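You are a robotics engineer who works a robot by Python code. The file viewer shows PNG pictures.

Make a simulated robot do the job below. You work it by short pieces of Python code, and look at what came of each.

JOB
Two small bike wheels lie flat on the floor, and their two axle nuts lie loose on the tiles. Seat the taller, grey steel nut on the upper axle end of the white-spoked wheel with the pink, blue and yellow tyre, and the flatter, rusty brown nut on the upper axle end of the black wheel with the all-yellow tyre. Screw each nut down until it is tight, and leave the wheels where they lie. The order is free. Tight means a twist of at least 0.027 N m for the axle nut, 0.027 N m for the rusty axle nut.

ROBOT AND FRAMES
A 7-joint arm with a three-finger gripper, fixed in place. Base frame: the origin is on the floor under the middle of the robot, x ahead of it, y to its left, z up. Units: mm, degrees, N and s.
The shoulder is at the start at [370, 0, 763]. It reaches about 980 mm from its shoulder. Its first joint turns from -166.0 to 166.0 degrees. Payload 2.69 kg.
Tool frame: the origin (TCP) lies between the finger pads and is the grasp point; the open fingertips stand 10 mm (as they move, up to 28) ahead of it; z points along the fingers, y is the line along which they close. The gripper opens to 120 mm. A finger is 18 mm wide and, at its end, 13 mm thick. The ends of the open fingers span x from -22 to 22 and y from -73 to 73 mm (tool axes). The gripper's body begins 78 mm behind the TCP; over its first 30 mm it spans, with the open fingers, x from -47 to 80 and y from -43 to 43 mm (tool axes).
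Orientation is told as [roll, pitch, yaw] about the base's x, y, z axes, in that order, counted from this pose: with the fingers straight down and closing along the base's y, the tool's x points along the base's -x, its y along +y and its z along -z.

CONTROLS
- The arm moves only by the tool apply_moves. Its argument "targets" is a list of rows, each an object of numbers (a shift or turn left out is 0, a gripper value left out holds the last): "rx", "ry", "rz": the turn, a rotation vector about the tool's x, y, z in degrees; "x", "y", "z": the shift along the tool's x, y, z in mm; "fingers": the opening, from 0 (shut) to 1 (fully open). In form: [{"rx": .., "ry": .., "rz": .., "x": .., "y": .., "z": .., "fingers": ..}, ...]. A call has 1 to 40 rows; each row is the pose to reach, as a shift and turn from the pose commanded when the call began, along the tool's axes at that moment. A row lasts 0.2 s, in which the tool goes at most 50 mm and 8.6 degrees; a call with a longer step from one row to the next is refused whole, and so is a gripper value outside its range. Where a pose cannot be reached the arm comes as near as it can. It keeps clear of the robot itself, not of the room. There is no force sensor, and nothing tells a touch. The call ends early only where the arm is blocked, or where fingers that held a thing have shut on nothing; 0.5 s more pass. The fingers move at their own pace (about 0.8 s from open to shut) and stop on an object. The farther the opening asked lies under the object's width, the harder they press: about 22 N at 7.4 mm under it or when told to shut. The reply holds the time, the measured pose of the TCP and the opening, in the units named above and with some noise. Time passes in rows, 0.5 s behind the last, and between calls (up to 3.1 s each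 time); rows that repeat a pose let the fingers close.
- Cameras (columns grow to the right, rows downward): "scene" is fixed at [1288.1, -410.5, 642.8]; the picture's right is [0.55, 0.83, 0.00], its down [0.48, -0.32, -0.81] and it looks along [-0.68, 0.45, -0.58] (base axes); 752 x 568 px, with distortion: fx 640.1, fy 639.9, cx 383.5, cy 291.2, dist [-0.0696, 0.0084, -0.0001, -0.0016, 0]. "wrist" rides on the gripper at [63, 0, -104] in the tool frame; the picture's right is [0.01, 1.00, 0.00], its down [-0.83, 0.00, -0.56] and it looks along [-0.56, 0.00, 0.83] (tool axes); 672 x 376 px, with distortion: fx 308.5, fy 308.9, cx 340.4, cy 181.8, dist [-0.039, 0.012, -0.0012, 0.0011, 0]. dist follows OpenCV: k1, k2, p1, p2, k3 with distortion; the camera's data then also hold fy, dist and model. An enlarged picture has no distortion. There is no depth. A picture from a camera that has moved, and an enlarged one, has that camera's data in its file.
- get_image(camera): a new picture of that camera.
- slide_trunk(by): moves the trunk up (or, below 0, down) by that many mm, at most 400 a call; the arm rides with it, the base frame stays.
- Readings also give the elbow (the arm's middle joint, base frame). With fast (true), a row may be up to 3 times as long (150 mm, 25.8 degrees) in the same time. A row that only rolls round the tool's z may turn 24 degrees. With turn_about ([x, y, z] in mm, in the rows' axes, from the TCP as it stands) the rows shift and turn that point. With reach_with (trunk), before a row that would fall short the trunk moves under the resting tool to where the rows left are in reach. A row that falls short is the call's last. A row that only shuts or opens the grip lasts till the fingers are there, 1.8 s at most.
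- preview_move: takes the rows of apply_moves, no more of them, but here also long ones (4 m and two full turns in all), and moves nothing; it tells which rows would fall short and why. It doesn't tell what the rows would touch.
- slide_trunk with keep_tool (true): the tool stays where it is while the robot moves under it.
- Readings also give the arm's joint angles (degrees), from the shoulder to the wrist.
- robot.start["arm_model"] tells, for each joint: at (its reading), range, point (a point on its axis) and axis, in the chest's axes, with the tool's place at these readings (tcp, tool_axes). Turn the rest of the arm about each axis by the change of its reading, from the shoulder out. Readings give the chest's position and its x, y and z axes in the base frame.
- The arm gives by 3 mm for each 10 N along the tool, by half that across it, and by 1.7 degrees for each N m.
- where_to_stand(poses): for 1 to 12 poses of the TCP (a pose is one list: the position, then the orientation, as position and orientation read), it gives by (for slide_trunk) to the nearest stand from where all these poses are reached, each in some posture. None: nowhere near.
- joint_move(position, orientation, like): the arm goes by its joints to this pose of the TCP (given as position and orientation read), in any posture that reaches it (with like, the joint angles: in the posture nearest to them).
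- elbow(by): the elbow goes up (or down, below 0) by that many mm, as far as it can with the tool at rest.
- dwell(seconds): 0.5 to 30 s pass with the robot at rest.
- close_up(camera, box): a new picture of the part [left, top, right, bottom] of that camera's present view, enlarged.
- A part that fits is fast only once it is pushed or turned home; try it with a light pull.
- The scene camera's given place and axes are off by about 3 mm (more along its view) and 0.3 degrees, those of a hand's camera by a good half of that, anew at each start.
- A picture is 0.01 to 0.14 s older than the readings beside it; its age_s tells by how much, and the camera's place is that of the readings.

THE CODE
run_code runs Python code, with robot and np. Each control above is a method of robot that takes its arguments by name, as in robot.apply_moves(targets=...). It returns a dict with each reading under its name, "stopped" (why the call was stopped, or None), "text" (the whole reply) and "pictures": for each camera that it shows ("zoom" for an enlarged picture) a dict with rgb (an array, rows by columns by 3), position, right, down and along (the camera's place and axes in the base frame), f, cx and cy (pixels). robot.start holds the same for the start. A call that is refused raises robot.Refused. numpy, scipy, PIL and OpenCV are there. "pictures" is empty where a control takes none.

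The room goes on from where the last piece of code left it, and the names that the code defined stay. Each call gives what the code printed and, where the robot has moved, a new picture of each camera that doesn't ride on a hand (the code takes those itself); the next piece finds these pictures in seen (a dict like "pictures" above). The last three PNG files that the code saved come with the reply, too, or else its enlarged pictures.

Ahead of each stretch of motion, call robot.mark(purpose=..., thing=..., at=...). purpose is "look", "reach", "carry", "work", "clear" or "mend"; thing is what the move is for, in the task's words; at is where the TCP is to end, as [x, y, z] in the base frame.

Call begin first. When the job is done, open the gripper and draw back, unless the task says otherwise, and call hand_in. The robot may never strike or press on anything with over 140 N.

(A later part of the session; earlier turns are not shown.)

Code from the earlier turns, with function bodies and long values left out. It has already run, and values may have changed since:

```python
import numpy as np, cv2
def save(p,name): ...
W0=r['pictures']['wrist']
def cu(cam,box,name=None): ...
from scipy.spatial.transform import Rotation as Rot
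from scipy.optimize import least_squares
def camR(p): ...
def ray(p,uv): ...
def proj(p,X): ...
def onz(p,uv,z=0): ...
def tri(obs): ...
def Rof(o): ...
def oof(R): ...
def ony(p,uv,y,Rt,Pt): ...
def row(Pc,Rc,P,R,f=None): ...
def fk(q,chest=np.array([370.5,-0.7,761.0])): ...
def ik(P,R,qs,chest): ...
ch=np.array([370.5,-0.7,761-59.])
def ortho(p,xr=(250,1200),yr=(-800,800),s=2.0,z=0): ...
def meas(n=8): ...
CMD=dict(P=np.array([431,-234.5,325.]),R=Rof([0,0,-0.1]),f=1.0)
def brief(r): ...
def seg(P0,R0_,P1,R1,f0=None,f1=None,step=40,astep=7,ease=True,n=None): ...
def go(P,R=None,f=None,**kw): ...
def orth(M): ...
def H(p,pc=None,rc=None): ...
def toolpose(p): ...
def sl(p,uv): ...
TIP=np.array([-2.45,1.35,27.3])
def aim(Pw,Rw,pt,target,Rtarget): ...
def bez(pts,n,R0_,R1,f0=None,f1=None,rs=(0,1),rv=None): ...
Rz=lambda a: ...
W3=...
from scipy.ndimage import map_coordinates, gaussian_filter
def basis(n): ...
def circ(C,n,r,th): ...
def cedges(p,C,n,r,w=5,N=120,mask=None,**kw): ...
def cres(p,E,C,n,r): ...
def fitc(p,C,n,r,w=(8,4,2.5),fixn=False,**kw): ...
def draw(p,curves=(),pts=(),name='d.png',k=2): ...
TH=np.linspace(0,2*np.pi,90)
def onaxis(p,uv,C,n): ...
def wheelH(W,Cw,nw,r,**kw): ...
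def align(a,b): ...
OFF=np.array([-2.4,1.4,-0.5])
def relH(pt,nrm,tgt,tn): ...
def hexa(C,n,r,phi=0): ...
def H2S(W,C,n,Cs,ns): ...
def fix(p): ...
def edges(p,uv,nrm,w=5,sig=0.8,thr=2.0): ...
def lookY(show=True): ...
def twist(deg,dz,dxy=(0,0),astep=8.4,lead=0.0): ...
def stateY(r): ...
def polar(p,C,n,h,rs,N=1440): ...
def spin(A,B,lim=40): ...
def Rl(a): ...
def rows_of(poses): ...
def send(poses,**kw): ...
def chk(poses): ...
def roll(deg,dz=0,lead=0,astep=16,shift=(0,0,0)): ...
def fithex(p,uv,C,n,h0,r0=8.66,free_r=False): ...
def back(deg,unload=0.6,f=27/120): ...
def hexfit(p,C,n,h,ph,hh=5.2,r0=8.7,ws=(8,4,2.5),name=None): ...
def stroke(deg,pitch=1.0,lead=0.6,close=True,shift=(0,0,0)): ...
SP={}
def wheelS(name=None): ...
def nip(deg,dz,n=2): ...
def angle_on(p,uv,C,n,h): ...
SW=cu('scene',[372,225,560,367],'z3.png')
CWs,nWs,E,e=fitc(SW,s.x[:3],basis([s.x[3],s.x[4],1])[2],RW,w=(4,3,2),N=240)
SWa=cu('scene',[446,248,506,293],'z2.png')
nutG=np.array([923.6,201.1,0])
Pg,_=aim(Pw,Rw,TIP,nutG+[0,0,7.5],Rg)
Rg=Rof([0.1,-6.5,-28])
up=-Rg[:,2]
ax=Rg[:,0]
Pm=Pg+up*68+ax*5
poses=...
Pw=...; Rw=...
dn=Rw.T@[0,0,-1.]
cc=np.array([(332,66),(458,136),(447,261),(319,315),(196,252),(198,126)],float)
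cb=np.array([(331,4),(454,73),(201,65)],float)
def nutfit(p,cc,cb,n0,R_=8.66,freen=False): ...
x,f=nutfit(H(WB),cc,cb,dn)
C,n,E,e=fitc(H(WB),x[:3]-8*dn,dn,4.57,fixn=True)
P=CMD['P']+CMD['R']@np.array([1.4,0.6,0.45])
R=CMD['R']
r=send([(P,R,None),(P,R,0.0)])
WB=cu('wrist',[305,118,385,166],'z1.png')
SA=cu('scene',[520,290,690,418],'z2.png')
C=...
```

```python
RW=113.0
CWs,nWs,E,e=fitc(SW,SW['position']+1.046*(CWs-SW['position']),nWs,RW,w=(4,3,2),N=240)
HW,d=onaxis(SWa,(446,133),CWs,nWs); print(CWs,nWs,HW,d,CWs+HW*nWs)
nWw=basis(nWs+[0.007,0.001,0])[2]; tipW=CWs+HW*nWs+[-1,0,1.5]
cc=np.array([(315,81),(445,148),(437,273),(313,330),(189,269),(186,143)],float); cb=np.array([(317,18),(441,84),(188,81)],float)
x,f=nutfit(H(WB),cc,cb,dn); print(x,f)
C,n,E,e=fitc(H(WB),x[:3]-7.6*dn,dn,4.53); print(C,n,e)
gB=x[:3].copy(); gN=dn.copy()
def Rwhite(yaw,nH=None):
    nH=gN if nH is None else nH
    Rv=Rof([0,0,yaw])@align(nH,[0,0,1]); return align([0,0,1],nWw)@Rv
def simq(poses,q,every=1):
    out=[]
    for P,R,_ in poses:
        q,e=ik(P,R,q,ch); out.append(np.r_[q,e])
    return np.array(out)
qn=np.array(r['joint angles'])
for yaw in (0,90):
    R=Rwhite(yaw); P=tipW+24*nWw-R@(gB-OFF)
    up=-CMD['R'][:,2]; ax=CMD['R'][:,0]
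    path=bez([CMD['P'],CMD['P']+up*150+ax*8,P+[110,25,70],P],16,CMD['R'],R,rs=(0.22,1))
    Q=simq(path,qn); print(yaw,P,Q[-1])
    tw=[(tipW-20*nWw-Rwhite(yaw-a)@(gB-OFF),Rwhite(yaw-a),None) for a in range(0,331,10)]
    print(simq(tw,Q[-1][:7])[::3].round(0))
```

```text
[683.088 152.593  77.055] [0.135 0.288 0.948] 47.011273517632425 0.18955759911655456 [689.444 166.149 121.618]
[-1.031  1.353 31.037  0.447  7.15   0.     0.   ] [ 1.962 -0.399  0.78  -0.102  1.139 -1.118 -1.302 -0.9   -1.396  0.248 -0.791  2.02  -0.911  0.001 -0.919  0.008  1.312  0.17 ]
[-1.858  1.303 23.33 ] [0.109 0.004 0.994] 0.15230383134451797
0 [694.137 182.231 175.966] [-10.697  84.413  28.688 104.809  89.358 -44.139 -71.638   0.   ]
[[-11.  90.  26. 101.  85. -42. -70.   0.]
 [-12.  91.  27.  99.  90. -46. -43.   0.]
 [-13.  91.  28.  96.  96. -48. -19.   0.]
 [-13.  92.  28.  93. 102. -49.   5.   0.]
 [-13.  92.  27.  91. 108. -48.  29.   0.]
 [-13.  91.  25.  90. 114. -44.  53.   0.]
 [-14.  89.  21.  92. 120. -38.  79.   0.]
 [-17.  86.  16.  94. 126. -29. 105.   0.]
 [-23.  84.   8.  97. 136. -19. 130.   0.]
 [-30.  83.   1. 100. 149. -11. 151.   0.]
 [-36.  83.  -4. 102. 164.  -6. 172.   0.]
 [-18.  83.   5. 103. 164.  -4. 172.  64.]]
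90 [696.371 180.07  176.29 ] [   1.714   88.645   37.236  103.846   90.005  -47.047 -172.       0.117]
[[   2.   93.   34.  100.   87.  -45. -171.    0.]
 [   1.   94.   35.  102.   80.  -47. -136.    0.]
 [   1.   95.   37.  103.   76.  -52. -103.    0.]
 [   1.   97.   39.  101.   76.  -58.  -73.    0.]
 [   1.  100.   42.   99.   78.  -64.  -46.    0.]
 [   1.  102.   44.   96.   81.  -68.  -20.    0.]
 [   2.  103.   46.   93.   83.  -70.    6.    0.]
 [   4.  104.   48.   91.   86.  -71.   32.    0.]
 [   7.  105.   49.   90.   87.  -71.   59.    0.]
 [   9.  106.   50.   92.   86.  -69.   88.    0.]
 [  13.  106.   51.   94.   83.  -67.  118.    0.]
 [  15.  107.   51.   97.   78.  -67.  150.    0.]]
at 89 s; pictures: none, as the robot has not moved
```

```python
R=Rwhite(0); P=tipW+24*nWw-R@(gB-OFF)
up=-CMD['R'][:,2]; ax=CMD['R'][:,0]
path=bez([CMD['P'],CMD['P']+up*150+ax*8,P+[110,25,70],P],15,CMD['R'],R,rs=(0.22,1))
if chk(path):
    robot.mark(purpose='carry',thing='grey axle nut',at=P.tolist())
    r=send(path); brief(r)
    W7=cu('wrist',[100,0,600,280],'w.png'); Pw,Rw=toolpose(W7); print(Pw,oof(Rw))
    WA=cu('wrist',[290,95,400,165],'z1.png')
    SA=cu('scene',[440,222,530,290],'z2.png')
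```

```text
n 15 max step 25.911122850705997 3.3407164686524613
every row is in reach
t 92.8 pos [693.1, 180.1, 174.3] ori [-16.4, 1.8, 0.4] w 15.5 q [-11.8, 83.6, 27.0, 104.9, 89.9, -42.1, -71.2] stop None | cmd [694.137 182.231 175.966] [-16.722   1.944   0.67 ]
[692.797 181.833 175.269] [-16.58    1.824   0.392]
at 93 s; pictures: scene, w.png, z1.png, z2.png
```

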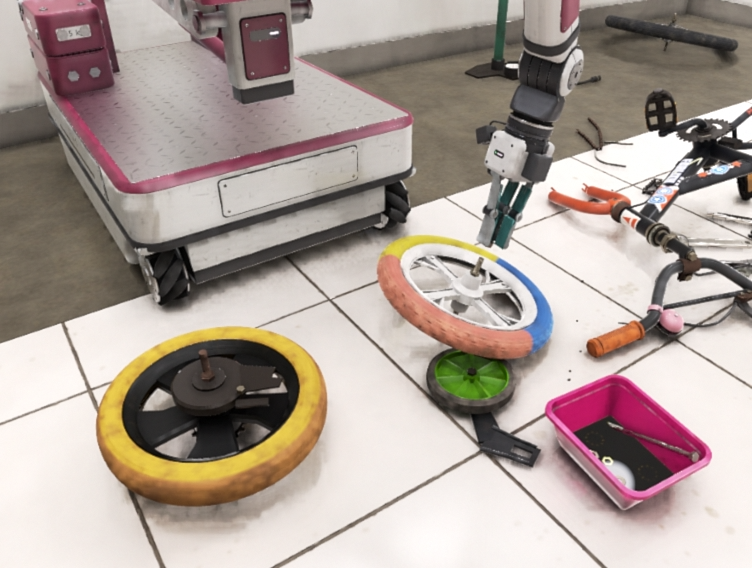

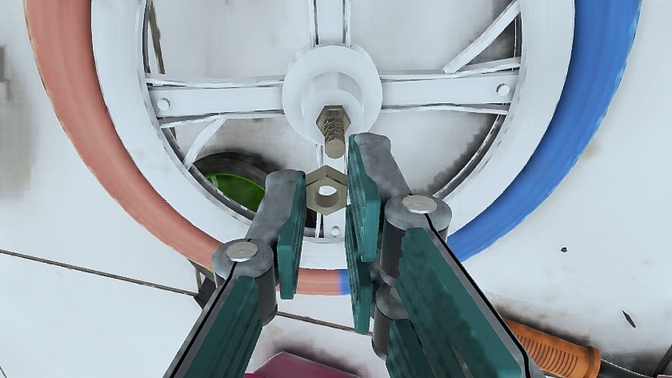

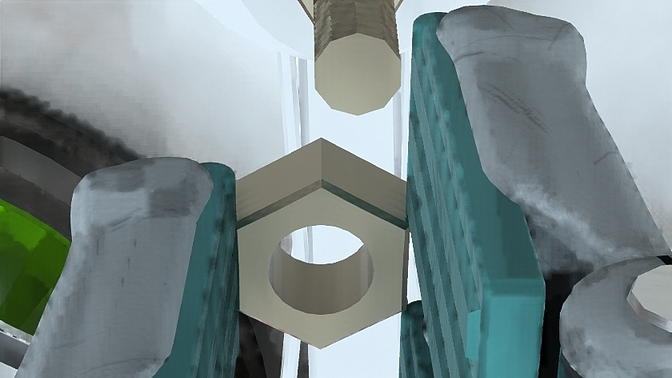

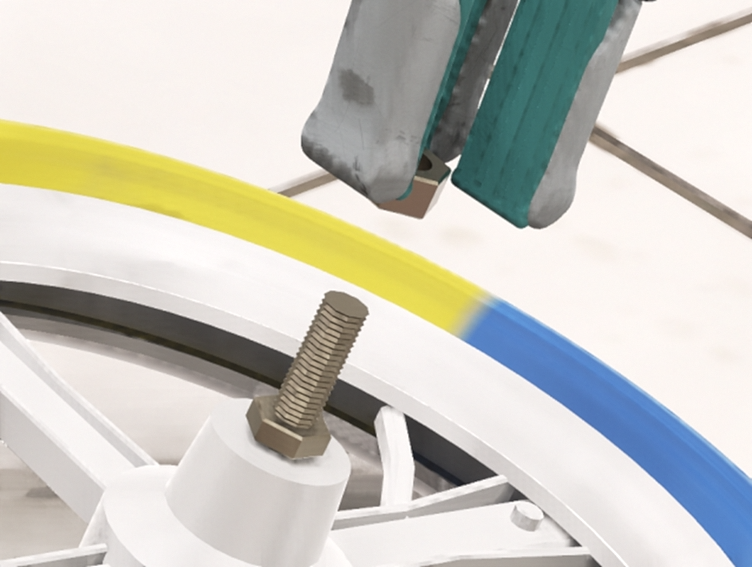

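```python
CWw=CWs+[-1,0,1.5]
C,n,k,e=wheelH(W7,CWw,nWw,RW); print('rim',C,n,k,e,'tip',C+HW*n,'world n',Rw@n,'world C',Pw+Rw@(C-OFF))
C2,n2,k,e=wheelH(W7,CWw,nWw,RW,fixn=True); print('rim',C2,n2,k,e,'tip',C2+HW*n2)
h=H(WA)
Ct,_,E,e=fitc(h,onz(h,(357.5,74),55)[0],-n,4.35,fixn=True,w=(5,3,3)); print('tip by size',Ct,proj(h,Ct),e)
cc=np.array([(322,179),(411,224),(406,309),(321,348),(237,306),(234,221)],float); cb=np.array([(323,137),(408,181),(236,179)],float)
x,f=nutfit(h,cc,cb,gN); print(x,f)
Ch,nh,E,e=fitc(h,x[:3]-7.7*gN,gN,4.53); print('hole',Ch,nh,e)
corner=hexa(x[:3]-x[4]*gN,gN,8.66,x[3])[3]; cornerB=hexa(x[:3],gN,8.66,x[3])[3]
dt=ray(h,proj(h,Ct))[0]; hs,_=onaxis(SA,(346.5,304.5),CWs,nWs); Ts=CWs+hs*nWs; RHS=align(Rw@n2,nWs)@Rw
def f(t):
    T=h['position']+dt*t[0]; return ((proj(SA,[Ts+RHS@(corner-T),Ts+RHS@(cornerB-T)])-proj(SA,Ts))-(np.array([(440,182),(423,218)])-(346.5,304.5))).ravel()
s=least_squares(f,[170]); tipH=h['position']+dt*s.x[0]; print('two-view tip',tipH,s.fun)
```

```text
rim [  9.691   4.691 103.125] [-0.101  0.009 -0.995] 129 0.13590256269537296 tip [ 4.948  5.092 56.355] world n [0.129 0.293 0.947] world C [677.701 155.314  75.45 ]
rim [  8.576   4.427 103.184] [-0.114  0.005 -0.993] 125 0.18112327855828858 tip [ 3.228  4.649 56.479]
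tip by size [ 3.66   5.095 55.484] [[357.189  74.535]] 0.4756817945382469
[-1.33   1.421 31.822  0.295  7.041  0.     0.   ] [ 1.441 -0.712  0.152 -0.138  0.216 -0.758 -0.658 -0.623 -1.147  0.823  0.007  1.308 -0.16  -0.601 -0.667  0.115  0.713  0.581]
hole [-2.33   1.328 24.416] [ 0.093 -0.005  0.996] 0.1859272858752255
two-view tip [ 2.888  5.162 57.559] [-0.994  1.46   0.237 -1.505]
at 93 s; pictures: none, as the robot has not moved
```

```python
gB=np.array([-1.0,1.38,30.95]); gN=basis([0.108,-0.001,0.994])[2]; an=basis([0.109,-0.006,0.994])[2]
tipH=np.array([3.25,5.13,56.6]); CWw=Pw+Rw@(tipH+HW*an-OFF); nWw=-Rw@an
P,R=relH(gB,gN,tipH-2.5*an,an)
robot.mark(purpose='carry',thing='grey axle nut',at=P.tolist())
r=go(P,R,step=8); brief(r)
def lookW(show=True):
    Wz=cu('wrist',[100,0,600,280]); Pw,Rw=toolpose(Wz)
    C,n,k,e=wheelH(Wz,CWw,nWw,RW); C2,n2,_,e2=wheelH(Wz,CWw,nWw,RW,fixn=True)
    if show: print('pose',Pw,oof(Rw),'tipH free',C+HW*n,n,'fixed',C2+HW*n2,n2,k,round(e,2),round(e2,2))
    return C,n,Wz
RSW=np.arange(32,84,1.0); POLW=polar(SW,CWs,nWs,-8,RSW)
def chroma(p,C,n):
    th=np.linspace(0,2*np.pi,1440,endpoint=False); im=p['rgb'].astype(np.float32)+8; g=np.log(im[...,2]/im[...,1]); g2=np.log(im[...,0]/im[...,1])
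    return np.array([map_coordinates(G,proj(p,circ(C+2*n,n,r_,th))[:,::-1].T,order=1,mode='nearest') for G in (g,g2) for r_ in (119,122,125,128)])
CHR=chroma(SW,CWs,nWs)
def wheelW(name=None):
    p=cu('scene',[372,225,560,367],name); C,n,E,e=fitc(p,*SP.get('W',(CWs,nWs)),RW,w=(9,4,3,2),N=240); SP['W']=(C,n)
    B=chroma(p,C,n); ks=np.arange(-200,201); cost=[np.minimum(abs(np.roll(CHR,k,1)-B),0.3).sum() for k in ks]; SP['s']=ks[np.argmin(cost)]/4
    print('  wheel foot shift',(C-79*n-CWs+79*nWs),'tilt',(n-nWs),'tip shift',C+HW*n-CWs-HW*nWs,'spin',SP['s'],round(e,2)); return C,n
lookW(); wheelW()
WB=cu('wrist',[305,112,385,160],'z1.png')
SA=cu('scene',[450,236,510,281],'z2.png')
```

```text
t 94.2 pos [689.4, 177.7, 154.9] ori [-16.5, 1.9, 1.0] w 15.5 q [-12.5, 86.4, 25.7, 102.8, 88.2, -41.2, -70.7] stop None | cmd [689.437 179.266 152.797] [-17.006   2.007   0.683]
pose [688.232 178.822 153.184] [-16.468   1.85    0.959] tipH free [ 1.418  1.638 33.977] [-0.104  0.008 -0.994] fixed [ 0.434  1.43  34.009] [-0.111  0.007 -0.994] 130 0.12 0.13
  wheel foot shift [ 0.059 -0.055  0.039] tilt [-0.  0. -0.] tip shift [ 0.052 -0.05   0.039] spin 0.0 0.31
at 94 s; pictures: scene, z1.png, z2.png
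```

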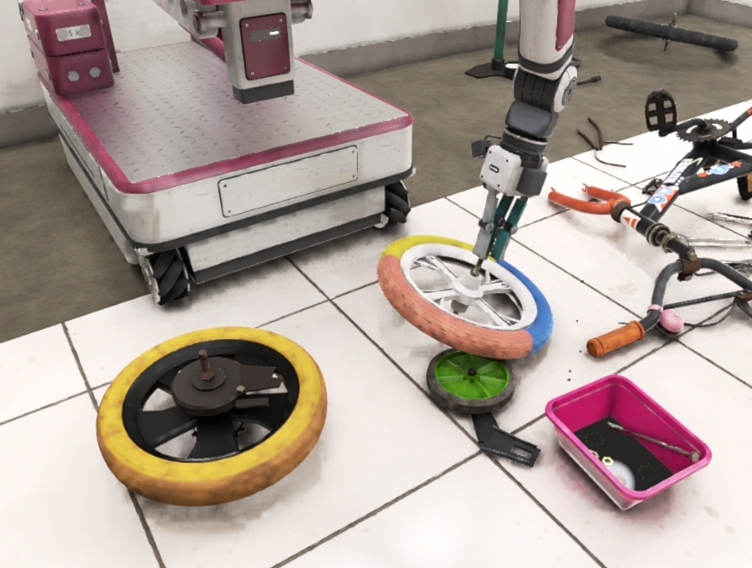

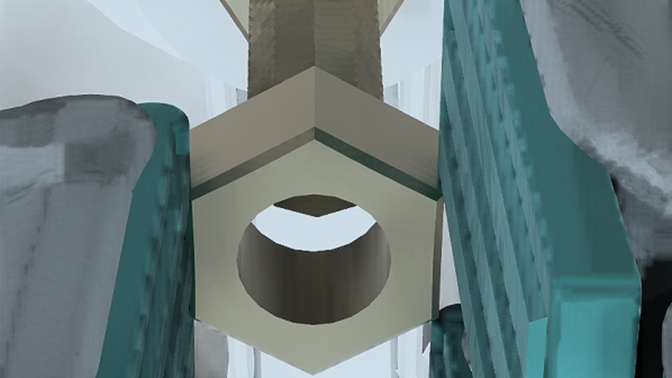

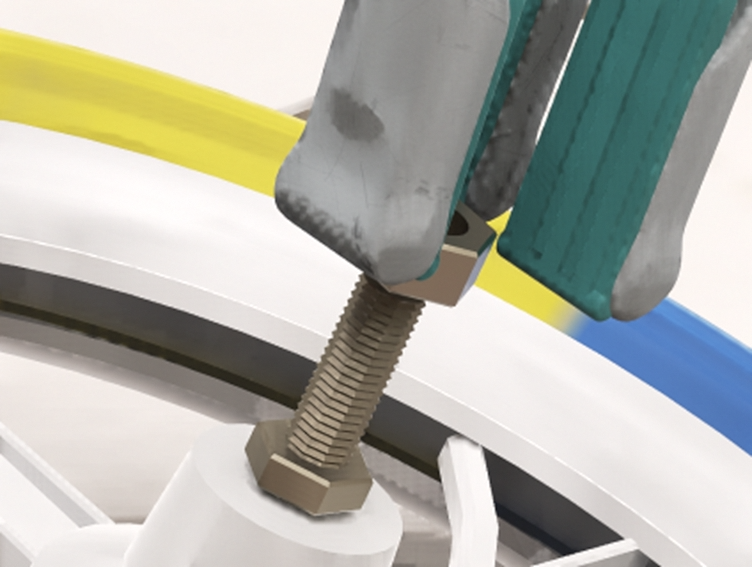

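```python
h=H(WB); a_,b_,_=basis(an)
V=onz(h,(317,217),34.2+0.49)[0]; tipH=V+4.5*a_; off=tipH-gB; off_l=off-an*(off@an); print(tipH,off@an,off_l)
Pw,Rw=toolpose(WB); RHS=align(-Rw@an,nWs)@Rw
print('scene check',proj(SA,[CWs+HW*nWs+RHS@(hexa(gB,gN,8.66,0.3)[3]-tipH)]),'seen (455,306); axle',proj(SA,[CWs+(HW-10)*nWs]))
d=CMD['R']@(0.7*off_l); ax=CMD['R']@an
P=CMD['P']+d+ax*(off@an+1.6)
robot.mark(purpose='carry',thing='grey axle nut',at=P.tolist())
if np.linalg.norm(off_l)<1.5:
    r=send([(CMD['P']+d+ax*1.0,CMD['R'],None),(CMD['P']+d+ax*2.5,CMD['R'],None),(P-ax*1.2,CMD['R'],None),(P,CMD['R'],None)]); brief(r)
    lookW(); wheelW()
    WB=cu('wrist',[305,112,385,160],'z1.png')
    SA=cu('scene',[450,236,510,281],'z2.png')
```

```text
[-0.04   1.623 34.199] 3.3332191726381177 [ 0.596  0.263 -0.064]
scene check [[451.9   302.258]] seen (455,306); axle [[362.406 349.254]]
t 95.3 pos [688.6, 177.3, 150.6] ori [-16.5, 1.9, 1.0] w 15.5 q [-12.7, 86.8, 25.6, 102.5, 88.0, -41.1, -70.4] stop None | cmd [688.333 177.98  148.142] [-17.006   2.007   0.683]
pose [687.791 178.393 150.193] [-16.598   1.906   0.863] tipH free [ 1.856  0.954 31.281] [-0.1    0.008 -0.995] fixed [ 0.443  0.556 31.358] [-0.11   0.005 -0.994] 126 0.11 0.14
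  wheel foot shift [ 0.011 -0.013 -0.01 ] tilt [-0.002  0.     0.   ] tip shift [-0.185  0.041  0.001] spin 0.0 0.33
at 95 s; pictures: scene, z1.png, z2.png
```

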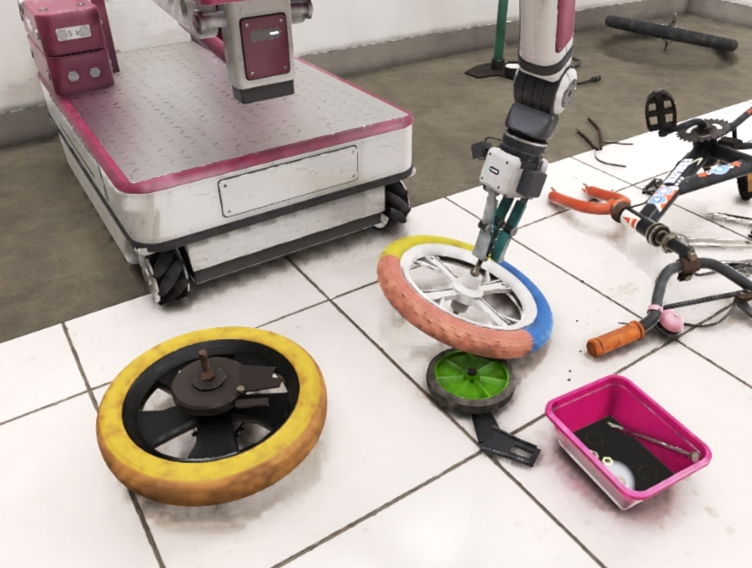

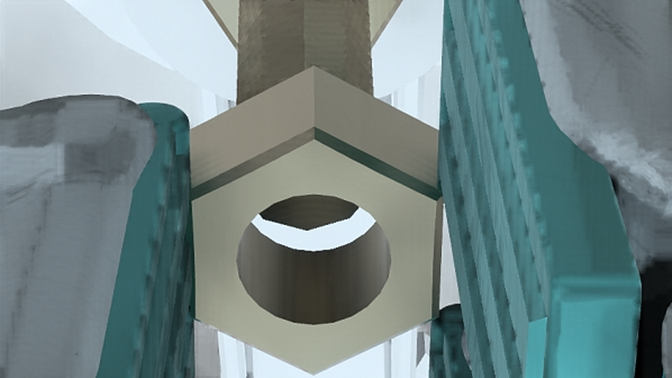

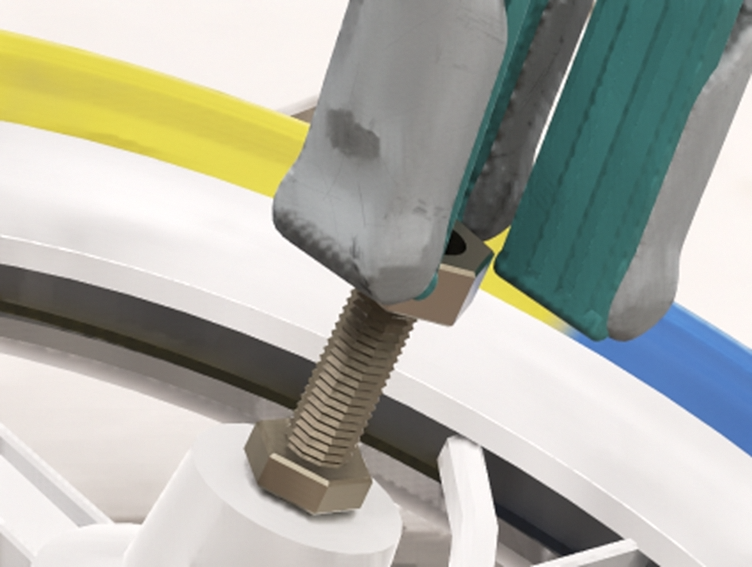

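```python
gB=np.array([-1.1,1.38,31.2]); piv=gB-OFF
def about(X,ax,R0_,deg): 
    R=Rot.from_rotvec(ax*np.radians(deg)).as_matrix()@R0_; return (X-R@piv,R,None)
ax=CMD['R']@an; X0=CMD['P']+CMD['R']@piv; R0_=CMD['R'].copy()
d=CMD['R']@(1.05*a_-0.3*b_)
poses=[about(X0-ax*2.6,ax,R0_,0),about(X0+d-ax*2.6,ax,R0_,0),about(X0+d-ax*1.9,ax,R0_,-6)]
poses+=[about(X0+d-ax*z,ax,R0_,-6-7.7*(i+1)) for i,z in enumerate((1.4,1.1,0.9,0.8,0.7,0.6,0.5))]
if chk(poses):
    robot.mark(purpose='work',thing='grey axle nut',at=poses[-1][0].tolist())
    r=send(poses); brief(r); lookW(); wheelW()
    WB=cu('wrist',[305,112,385,160],'z1.png')
    SA=cu('scene',[450,236,510,281],'z2.png')
```

```text
n 10 max step 2.5999999999999908 7.700000000000015
every row is in reach
t 97.7 pos [688.1, 177.3, 149.4] ori [-1.2, 12.7, 60.1] w 15.5 q [-9.0, 85.8, 25.6, 103.5, 90.2, -35.6, -134.8] stop None | cmd [688.623 176.134 149.212] [-1.383 12.861 59.832]
pose [688.54 176.8  149.28] [-1.262 12.609 59.886] tipH free [-0.309  0.811 30.048] [-0.097  0.01  -0.995] fixed [-1.608  0.231 30.104] [-0.106  0.005 -0.994] 131 0.11 0.17
  wheel foot shift [-0.005 -0.01  -0.02 ] tilt [-0.007  0.002  0.   ] tip shift [-0.899  0.244  0.026] spin 0.0 0.31
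at 98 s; pictures: scene, z1.png, z2.png
```

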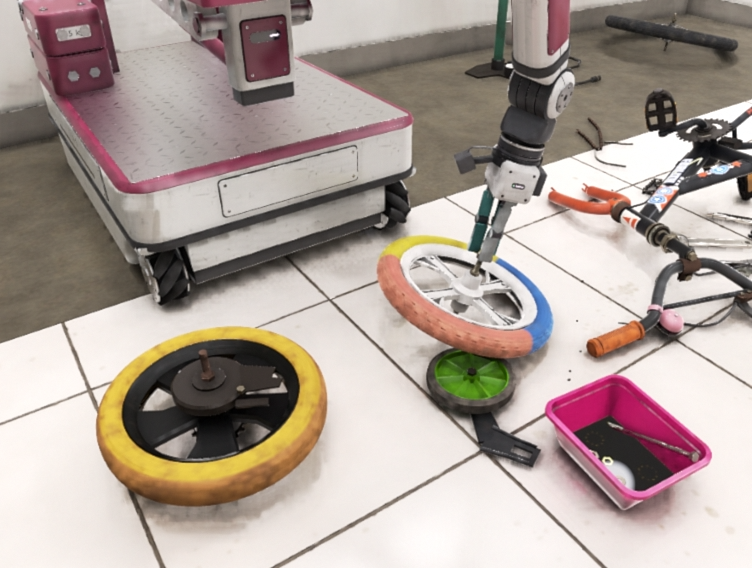

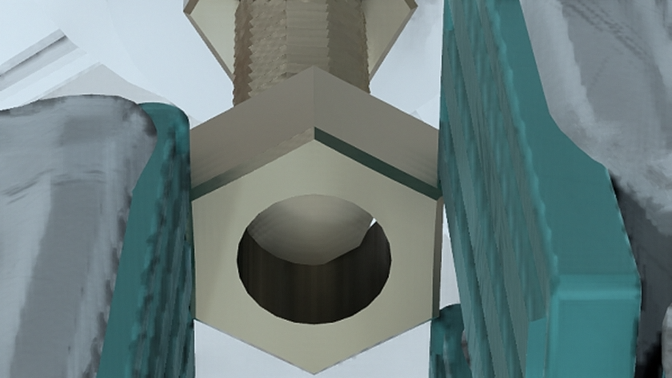

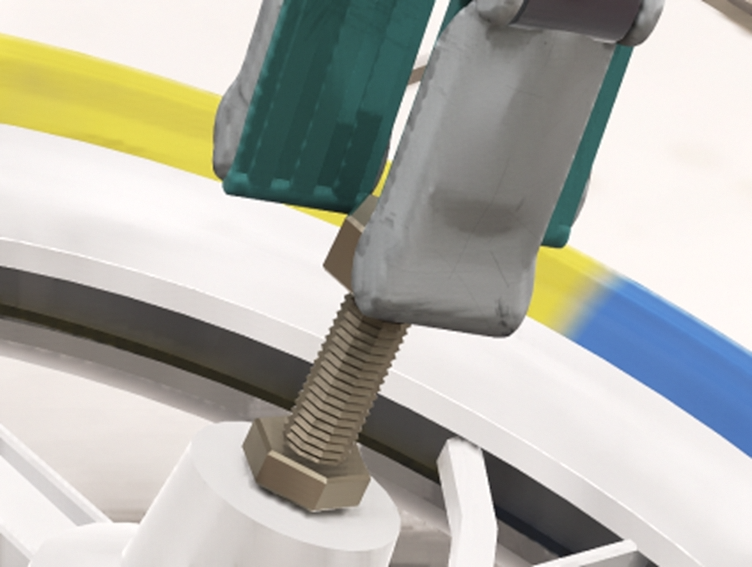

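```python
x,f=fithex(SWa,[(308,275),(322,309),(381,336),(423,333)],CWs,nWs,20,free_r=True); print('lock nut chamfer level',x,f,HW-x[0])
x2,f=fithex(SWa,[(295,301),(307,337),(366,366),(411,360)],CWs,nWs,15,free_r=True); print('lock nut bottom',x2,f)
seatW=HW-x[0]-0.5; print('seat depth',seatW)
axW=CMD['R']@an; XW0=CMD['P']+CMD['R']@piv-1.25*axW   # commanded pivot at depth 0
def stateW(r,z0=31.3):
    C,n,Wz=lookW(False); T=C+HW*n; dep=(z0-T[2])/abs(n[2]); cmd=(CMD['P']+CMD['R']@piv-XW0)@axW
    print('depth',round(dep,2),'lag',round(cmd-dep,2),'axis in hand',T,n,r['joint angles'],r['width'],r['stopped']); SP['dep']=dep; SP['lag']=cmd-dep; return wheelW()
P=CMD['P']+axW*(min(seatW-3+1.2,24.5)-1.25)+[0.5,-0.2,0]
robot.mark(purpose='carry',thing='grey axle nut',at=P.tolist())
r=go(P,step=4); stateW(r)
WB=cu('wrist',[280,100,410,200],'z1.png')
SA=cu('scene',[446,248,506,293],'z2.png')
```

```text
lock nut chamfer level [  19.988 -178.445    6.828] [ 14.557   6.538 -13.693  -7.31   13.553   9.043 -14.67   -8.404] 27.02372029711019
lock nut bottom [ 15.741 180.331   6.981] [ 14.384   7.643 -13.31   -8.188  15.094   7.869 -14.692  -6.615]
seat depth 26.52372029711019
depth 18.91 lag 5.58 axis in hand [-1.575  1.261 12.49 ] [-0.101  0.005 -0.995] [-9.3, 87.9, 24.4, 101.8, 88.5, -34.6, -133.9] 15.5 None
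  wheel foot shift [0.235 0.053 0.088] tilt [-0.006  0.002  0.   ] tip shift [-0.533  0.272  0.128] spin 0.0 0.31
at 100 s; pictures: scene, z1.png, z2.png
```

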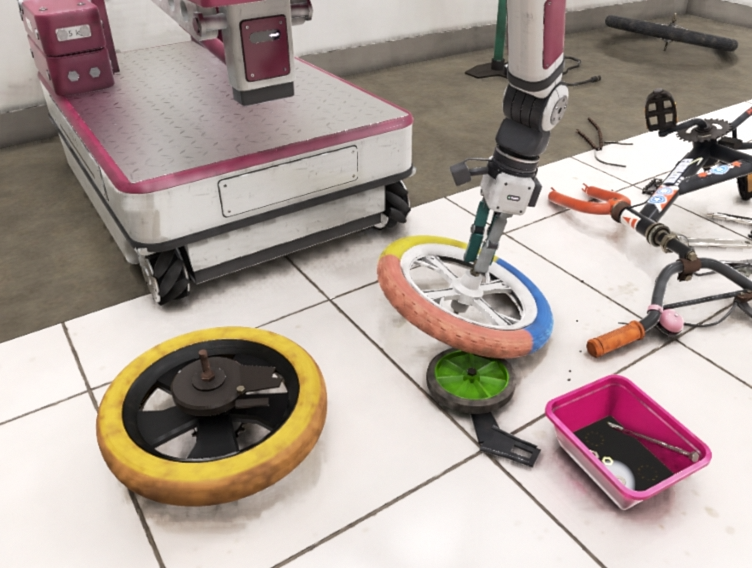

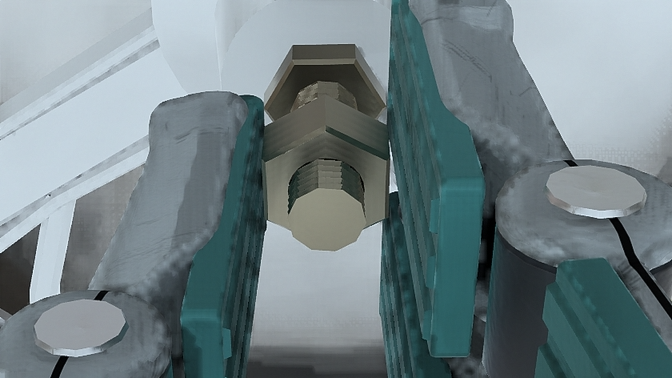

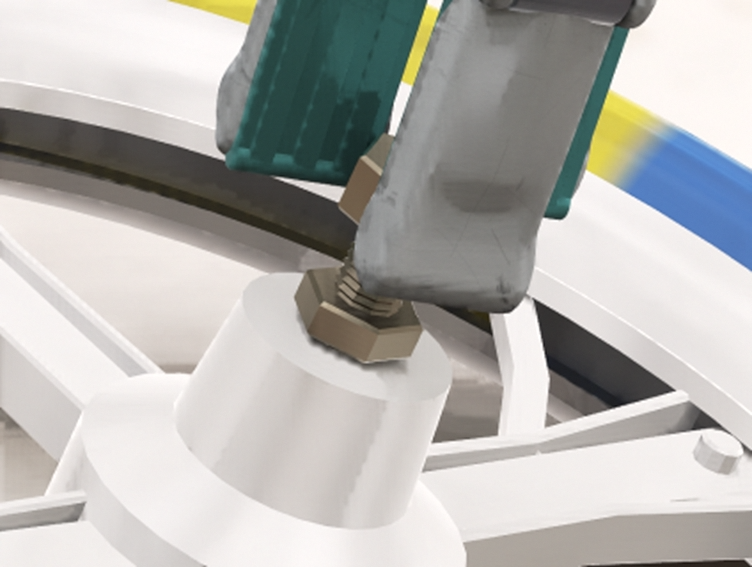

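```python
def twistW(deg,dz,lead=0,astep=8.4,shift=(0,0,0)):
    n=int(np.ceil(abs(deg)/astep)); X0=CMD['P']+CMD['R']@piv
    return [about(X0+axW*(dz*i/n+lead*min(1,i/2))+np.array(shift)*min(1,i/3),axW,CMD['R'],deg*i/n) for i in range(1,n+1)]
SA_start=SA; WB_start=WB
robot.mark(purpose='work',thing='grey axle nut',at=(CMD['P']-axW*3.8).tolist())
poses=[(CMD['P']-axW*3.8,CMD['R'],None)]+[(P-axW*3.8,R,f) for P,R,f in twistW(25,0.07)]
r=send(poses); stateW(r)
WB=cu('wrist',[280,100,410,200],'z1.png')
SA=cu('scene',[446,248,506,293],'z2.png')
```

```text
depth 19.38 lag 1.38 axis in hand [-1.514  1.323 12.016] [-0.101  0.001 -0.995] [-11.2, 87.9, 23.9, 102.5, 85.3, -36.2, -104.3] 15.5 None
  wheel foot shift [ 0.143  0.164 -0.005] tilt [-0.005  0.     0.001] tip shift [-0.426  0.201  0.063] spin 0.0 0.31
at 101 s; pictures: scene, z1.png, z2.png
```

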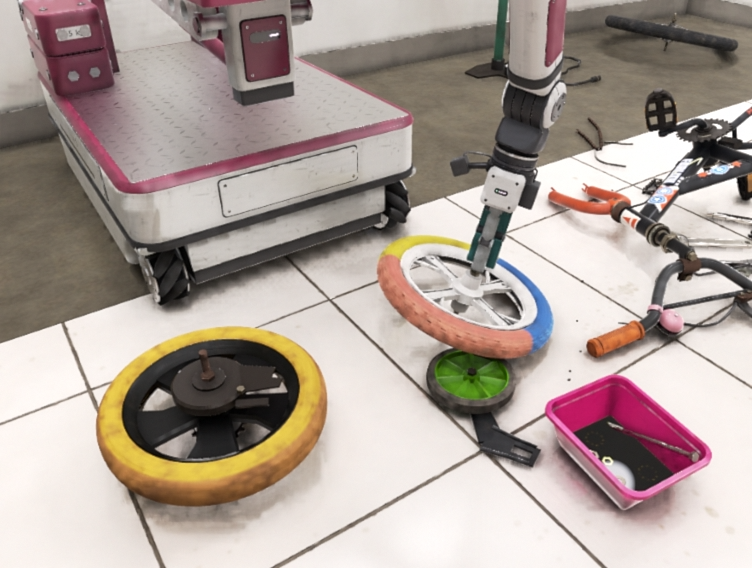

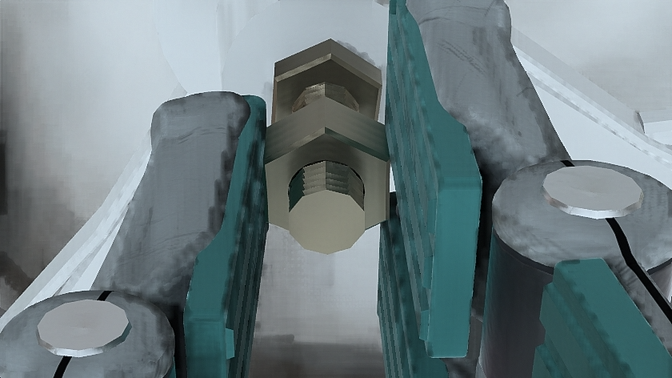

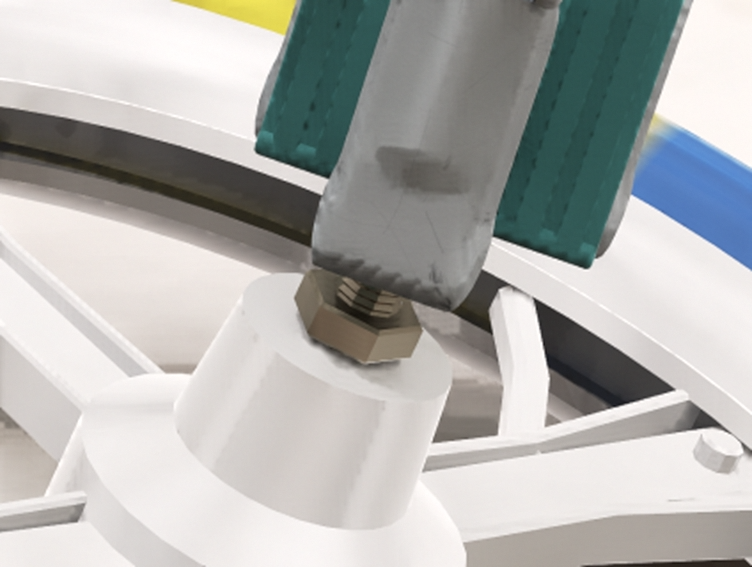

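```python
poses=twistW(255,0.7,shift=(0.25,-0.1,0))
if chk(poses):
    r=send(poses); Cs,ns=stateW(r)
    WB=cu('wrist',[280,100,410,200],'z1.png')
    SA=cu('scene',[446,248,506,293],'z2.png')
```

```text
n 31 max step 0.3120707527885819 8.225806451612968
every row is in reach
depth 20.36 lag 1.1 axis in hand [-1.393  1.494 11.023] [-0.09  -0.001 -0.996] [-17.9, 85.8, 14.7, 95.0, 125.8, -27.9, 116.2] 15.5 None
  wheel foot shift [ 0.052  0.228 -0.069] tilt [ 0.006 -0.004  0.   ] tip shift [ 0.819 -0.29  -0.025] spin 0.0 0.28
at 107 s; pictures: scene, z1.png, z2.png
```

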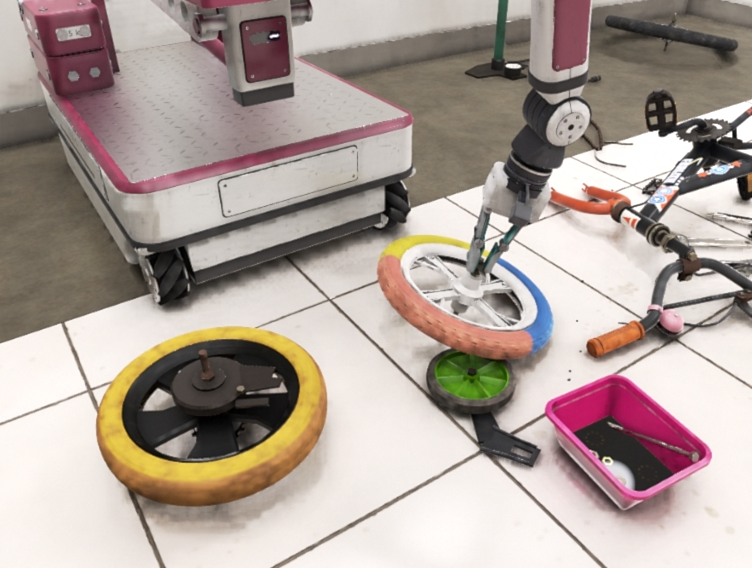

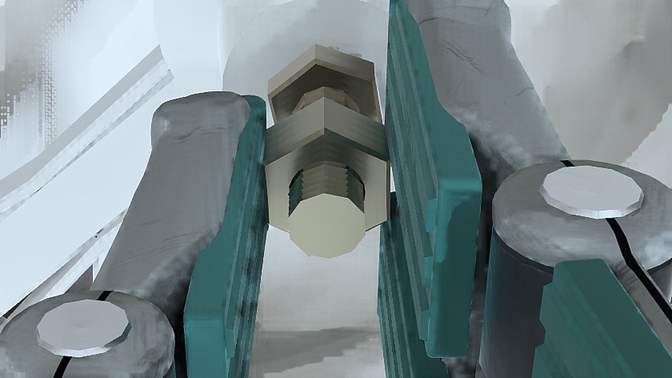

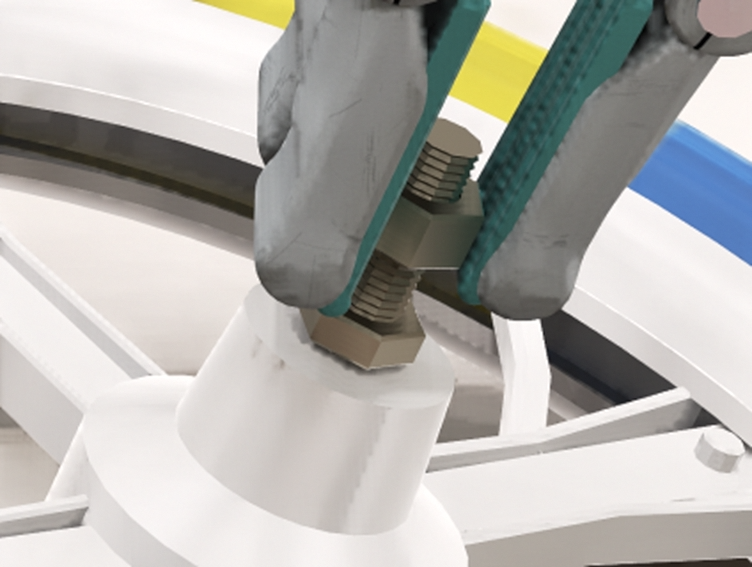

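```python
def fithex(p,uv,C,n,h0,r0=8.66,free_r=False):
    uv=np.array(uv,float); a,b,n=basis(n)
    d=ray(p,uv); t=((C+h0*n-p['position'])@n)/(d@n); X=p['position']+d*t[:,None]-C
    an=np.degrees(np.arctan2(X@b,X@a)); k=np.round((an-an[0])/60)
    f=lambda x:(proj(p,circ(C+x[0]*n,n,x[2] if free_r else r0,np.radians(x[1]+60*k)))-uv).ravel()
    s=least_squares(f,[h0,an[0],r0]); return s.x,s.fun,an
print(fithex(SA,[(434,213),(483,213)],Cs,ns,39))
print(fithex(SA,[(414,267)],Cs,ns,32))
print(fithex(SA,[(320,315),(381,341),(425,337)],Cs,ns,20))
print(fithex(SA,[(310,340),(370,369),(414,363)],Cs,ns,16))
print('tip',onaxis(SA,(450,137),Cs,ns))
print('start',fithex(SA_start,[(339,208)],CWs+[-0.25,0.2,0.1],basis(nWs+[-0.006,0.002,0])[2],33))
q=dict(SA); q['rgb']=SA['rgb'][90:400,250:560]; q['cx']-=250; q['cy']-=90
draw(q,[hexa(Cs+20*ns,ns,8.66,-1),hexa(Cs+32*ns,ns,8.66,20),circ(Cs+HW*ns,ns,4.5,TH)],name='z1.png',k=4)
```

```text
(array([ 40.801, -38.378,   8.66 ]), array([-1.471,  0.236,  4.042,  1.016]), array([-23.757,  46.125]))
(array([ 33.083, -32.753,   8.66 ]), array([-0., -0.]), array([-25.545]))
(array([ 20.434, -98.453,   8.66 ]), array([-12.278,  -1.986, -14.054,   8.133,  -8.964, -23.277]), array([-100.279,  -11.775,   51.169]))
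(array([  16.143, -130.177,    8.66 ]), array([-26.7  , -20.402,  13.816,  13.993,  -0.16 ,   0.372]), array([-103.202,  -11.337,   52.328]))
tip (np.float64(47.07879425992285), np.float64(0.34795500031707477))
start (array([  33.67 , -112.837,    8.66 ]), array([0., 0.]), array([-121.632]))
at 107 s; pictures: z1.png
```

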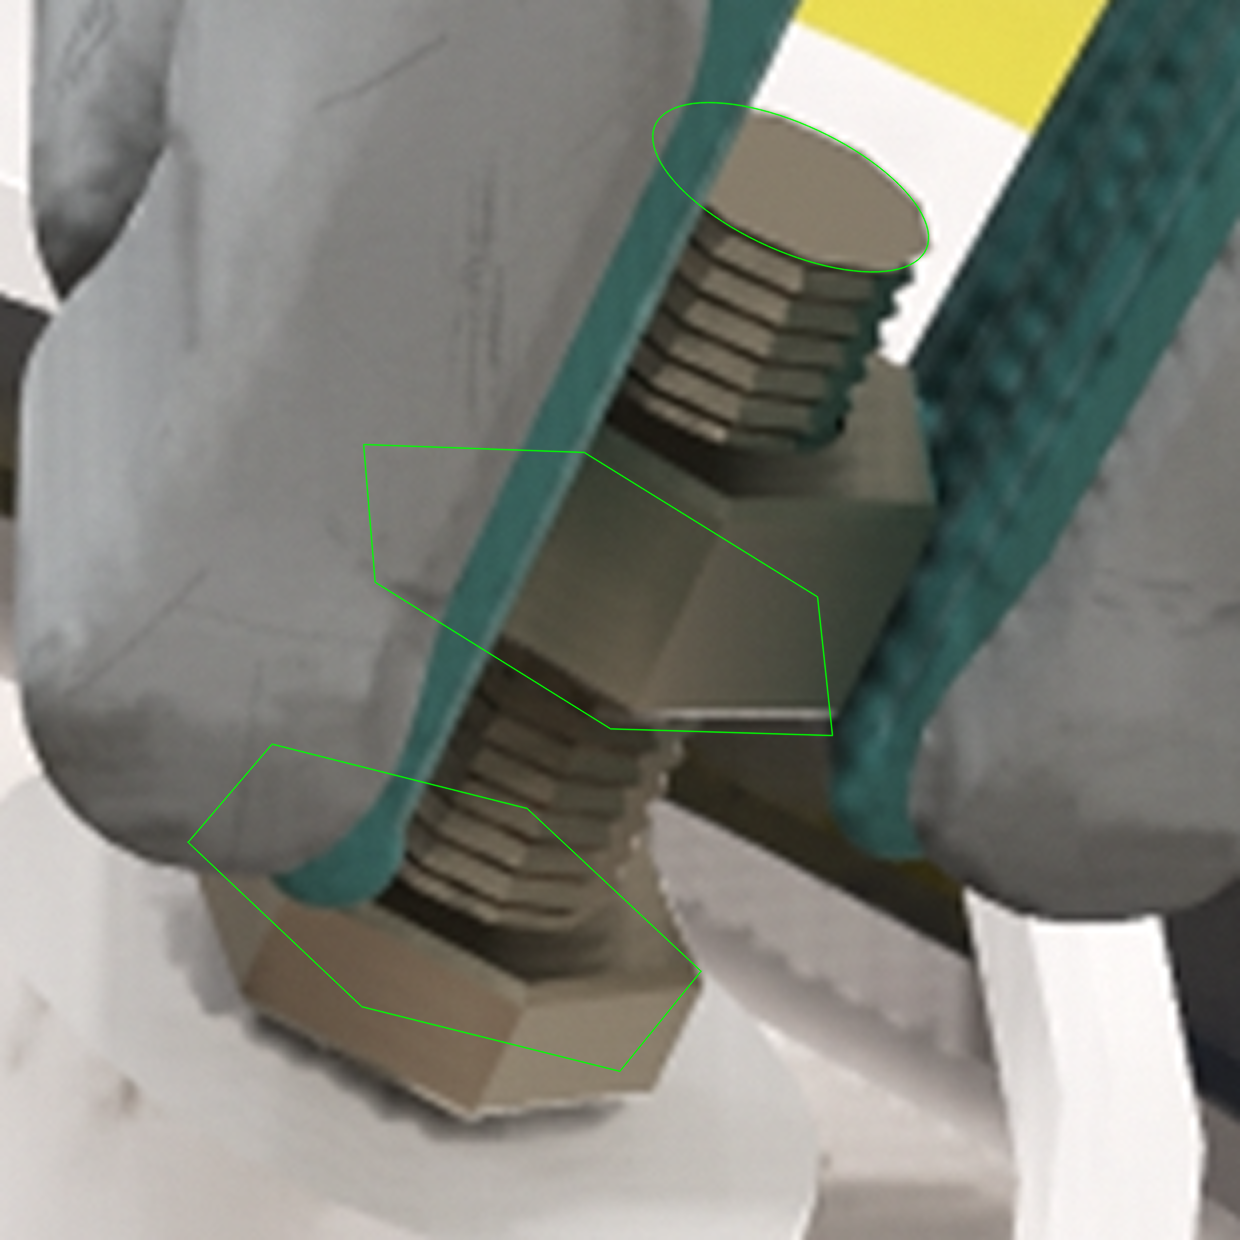

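```python
X=CMD['P']+CMD['R']@piv; XW0=X-axW*((X-XW0)@axW)+[-0.15,0.05,0]
R=align(CMD['R'][:,2],axW)@CMD['R']; P=XW0+axW*(14.1-28.8)
Pu=CMD['P']-axW*1.1
robot.mark(purpose='work',thing='grey axle nut',at=P.tolist())
w=np.r_[0.35,0.7,np.ones(14),0.7,0.35]; s=np.cumsum(w)/w.sum()
poses=[(Pu,CMD['R'],None),(Pu,CMD['R'],28/120),(P,R,None)]+[(P,R@Rl(-300*t),None) for t in s]
if chk(poses):
    try: r=send(poses)
    except robot.Refused as e:
        print(e); r=send(poses[:3]); r=send(poses[3:])
    piv=np.array([0,0,31.8]); totW=280
    Cs,ns=stateW(r)
    WB=cu('wrist',[280,100,410,200],'z1.png')
    SA=cu('scene',[446,248,506,293],'z2.png')
```

```text
n 21 max step 4.114728366461406 18.633540372670858
every row is in reach
depth 18.34 lag -1.24 axis in hand [-2.303  1.901 12.958] [ 0.004 -0.006 -1.   ] [-5.8, 91.8, 31.5, 97.2, 93.9, -47.2, -162.2] 28.3 None
  wheel foot shift [0.229 0.046 0.102] tilt [ 0.  0. -0.] tip shift [0.241 0.061 0.096] spin 0.0 0.27
at 113 s; pictures: scene, z1.png, z2.png
```

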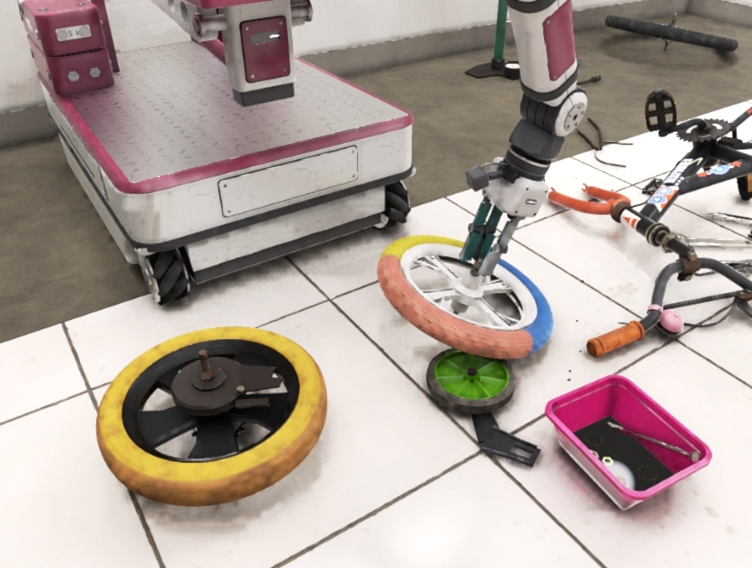

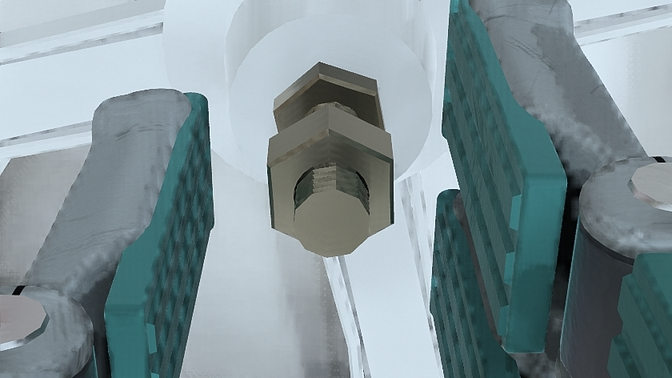

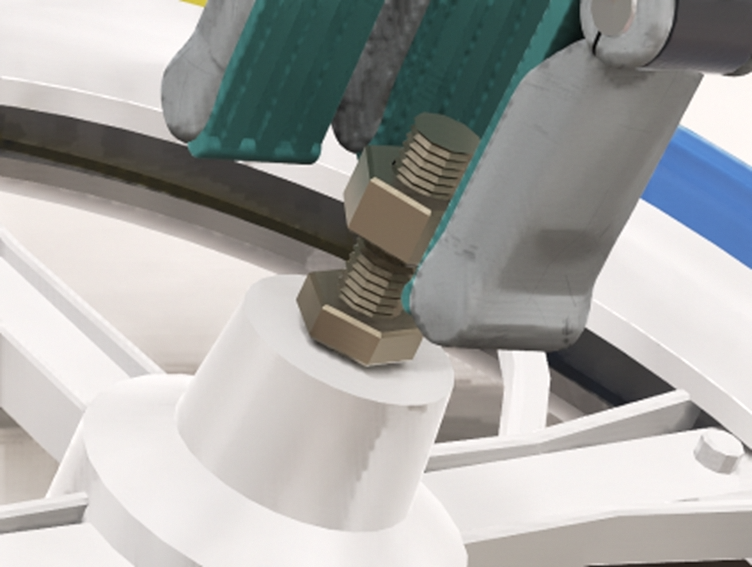

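```python
print('nut',hexfit(SA,Cs,ns,32.9,20,hh=7.2,ws=(6,3,2.5)))
def okW(r,ns): return abs(SP['s'])<1.0 and np.linalg.norm(ns-nWs)<0.03 and not r['stopped']
robot.mark(purpose='work',thing='grey axle nut',at=CMD['P'].tolist())
plan=[('grip',92),('on',183),('back',240),('grip',177),('on',88)]
for what,a in plan:
    if what=='grip': r=stroke(a); totW+=a
    elif what=='on': r=stroke(a,lead=0,close=False); totW+=a
    else: r=back(a)
    print(what,totW); Cs,ns=stateW(r)
    if not okW(r,ns): break
WB=cu('wrist',[280,100,410,200],'z1.png')
SA=cu('scene',[446,248,506,293],'z2.png')
```

```text
nut (array([32.813, 22.13 ]), np.float64(0.22624870546254594))
n 9 max step 0.32932604735882925 15.081967213114773
every row is in reach
grip 372
depth 18.38 lag -0.42 axis in hand [-2.031  1.241 12.923] [-0.007 -0.01  -1.   ] [-8.7, 90.4, 28.5, 96.9, 96.9, -44.2, -70.7] 14.9 None
  wheel foot shift [0.233 0.123 0.086] tilt [ 0.009 -0.006  0.   ] tip shift [ 1.341 -0.592  0.138] spin 0.0 0.3
n 14 max step 0.042011019283765494 15.123966942148801
every row is in reach
on 555
depth 18.91 lag -0.44 axis in hand [-1.929  1.377 12.392] [ 0.011  0.003 -1.   ] [-22.3, 85.4, 13.3, 96.9, 115.6, -28.3, 104.9] 14.9 None
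  wheel foot shift [ 0.14   0.228 -0.04 ] tilt [ 0.    -0.007  0.002] tip shift [ 0.162 -0.608  0.208] spin 0.0 0.3
n 16 max step 0.6000000000000006 19.834710743801686
every row is in reach
back 555
depth 18.04 lag -0.18 axis in hand [-2.092  1.62  13.26 ] [ 0.011 -0.008 -1.   ] [-6.6, 91.7, 30.9, 96.9, 94.8, -46.8, -127.7] 27.4 None
  wheel foot shift [ 0.142  0.224 -0.01 ] tilt [-0. -0.  0.] tip shift [ 0.138  0.217 -0.007] spin 0.0 0.29
n 15 max step 0.3284435261708063 14.628099173553743
every row is in reach
grip 732
depth 18.19 lag 0.77 axis in hand [-1.976  1.524 13.113] [-0.    0.01 -1.  ] [-14.5, 87.7, 21.9, 97.1, 103.7, -36.9, 47.6] 15.2 None
  wheel foot shift [ 0.051  0.302 -0.121] tilt [-0.002 -0.011  0.003] tip shift [-0.142 -1.067  0.315] spin 0.25 0.3
n 8 max step 0.040072859745010486 14.426229508196723
every row is in reach
on 820
depth 18.39 lag 0.81 axis in hand [-1.459  1.528 12.916] [ 0.014  0.003 -1.   ] [-24.1, 84.9, 11.3, 96.9, 119.7, -26.8, 127.6] 15.2 None
  wheel foot shift [ 0.153  0.223 -0.017] tilt [-0.003 -0.005  0.002] tip shift [-0.247 -0.387  0.223] spin 0.25 0.31
at 128 s; pictures: scene, z1.png, z2.png
```

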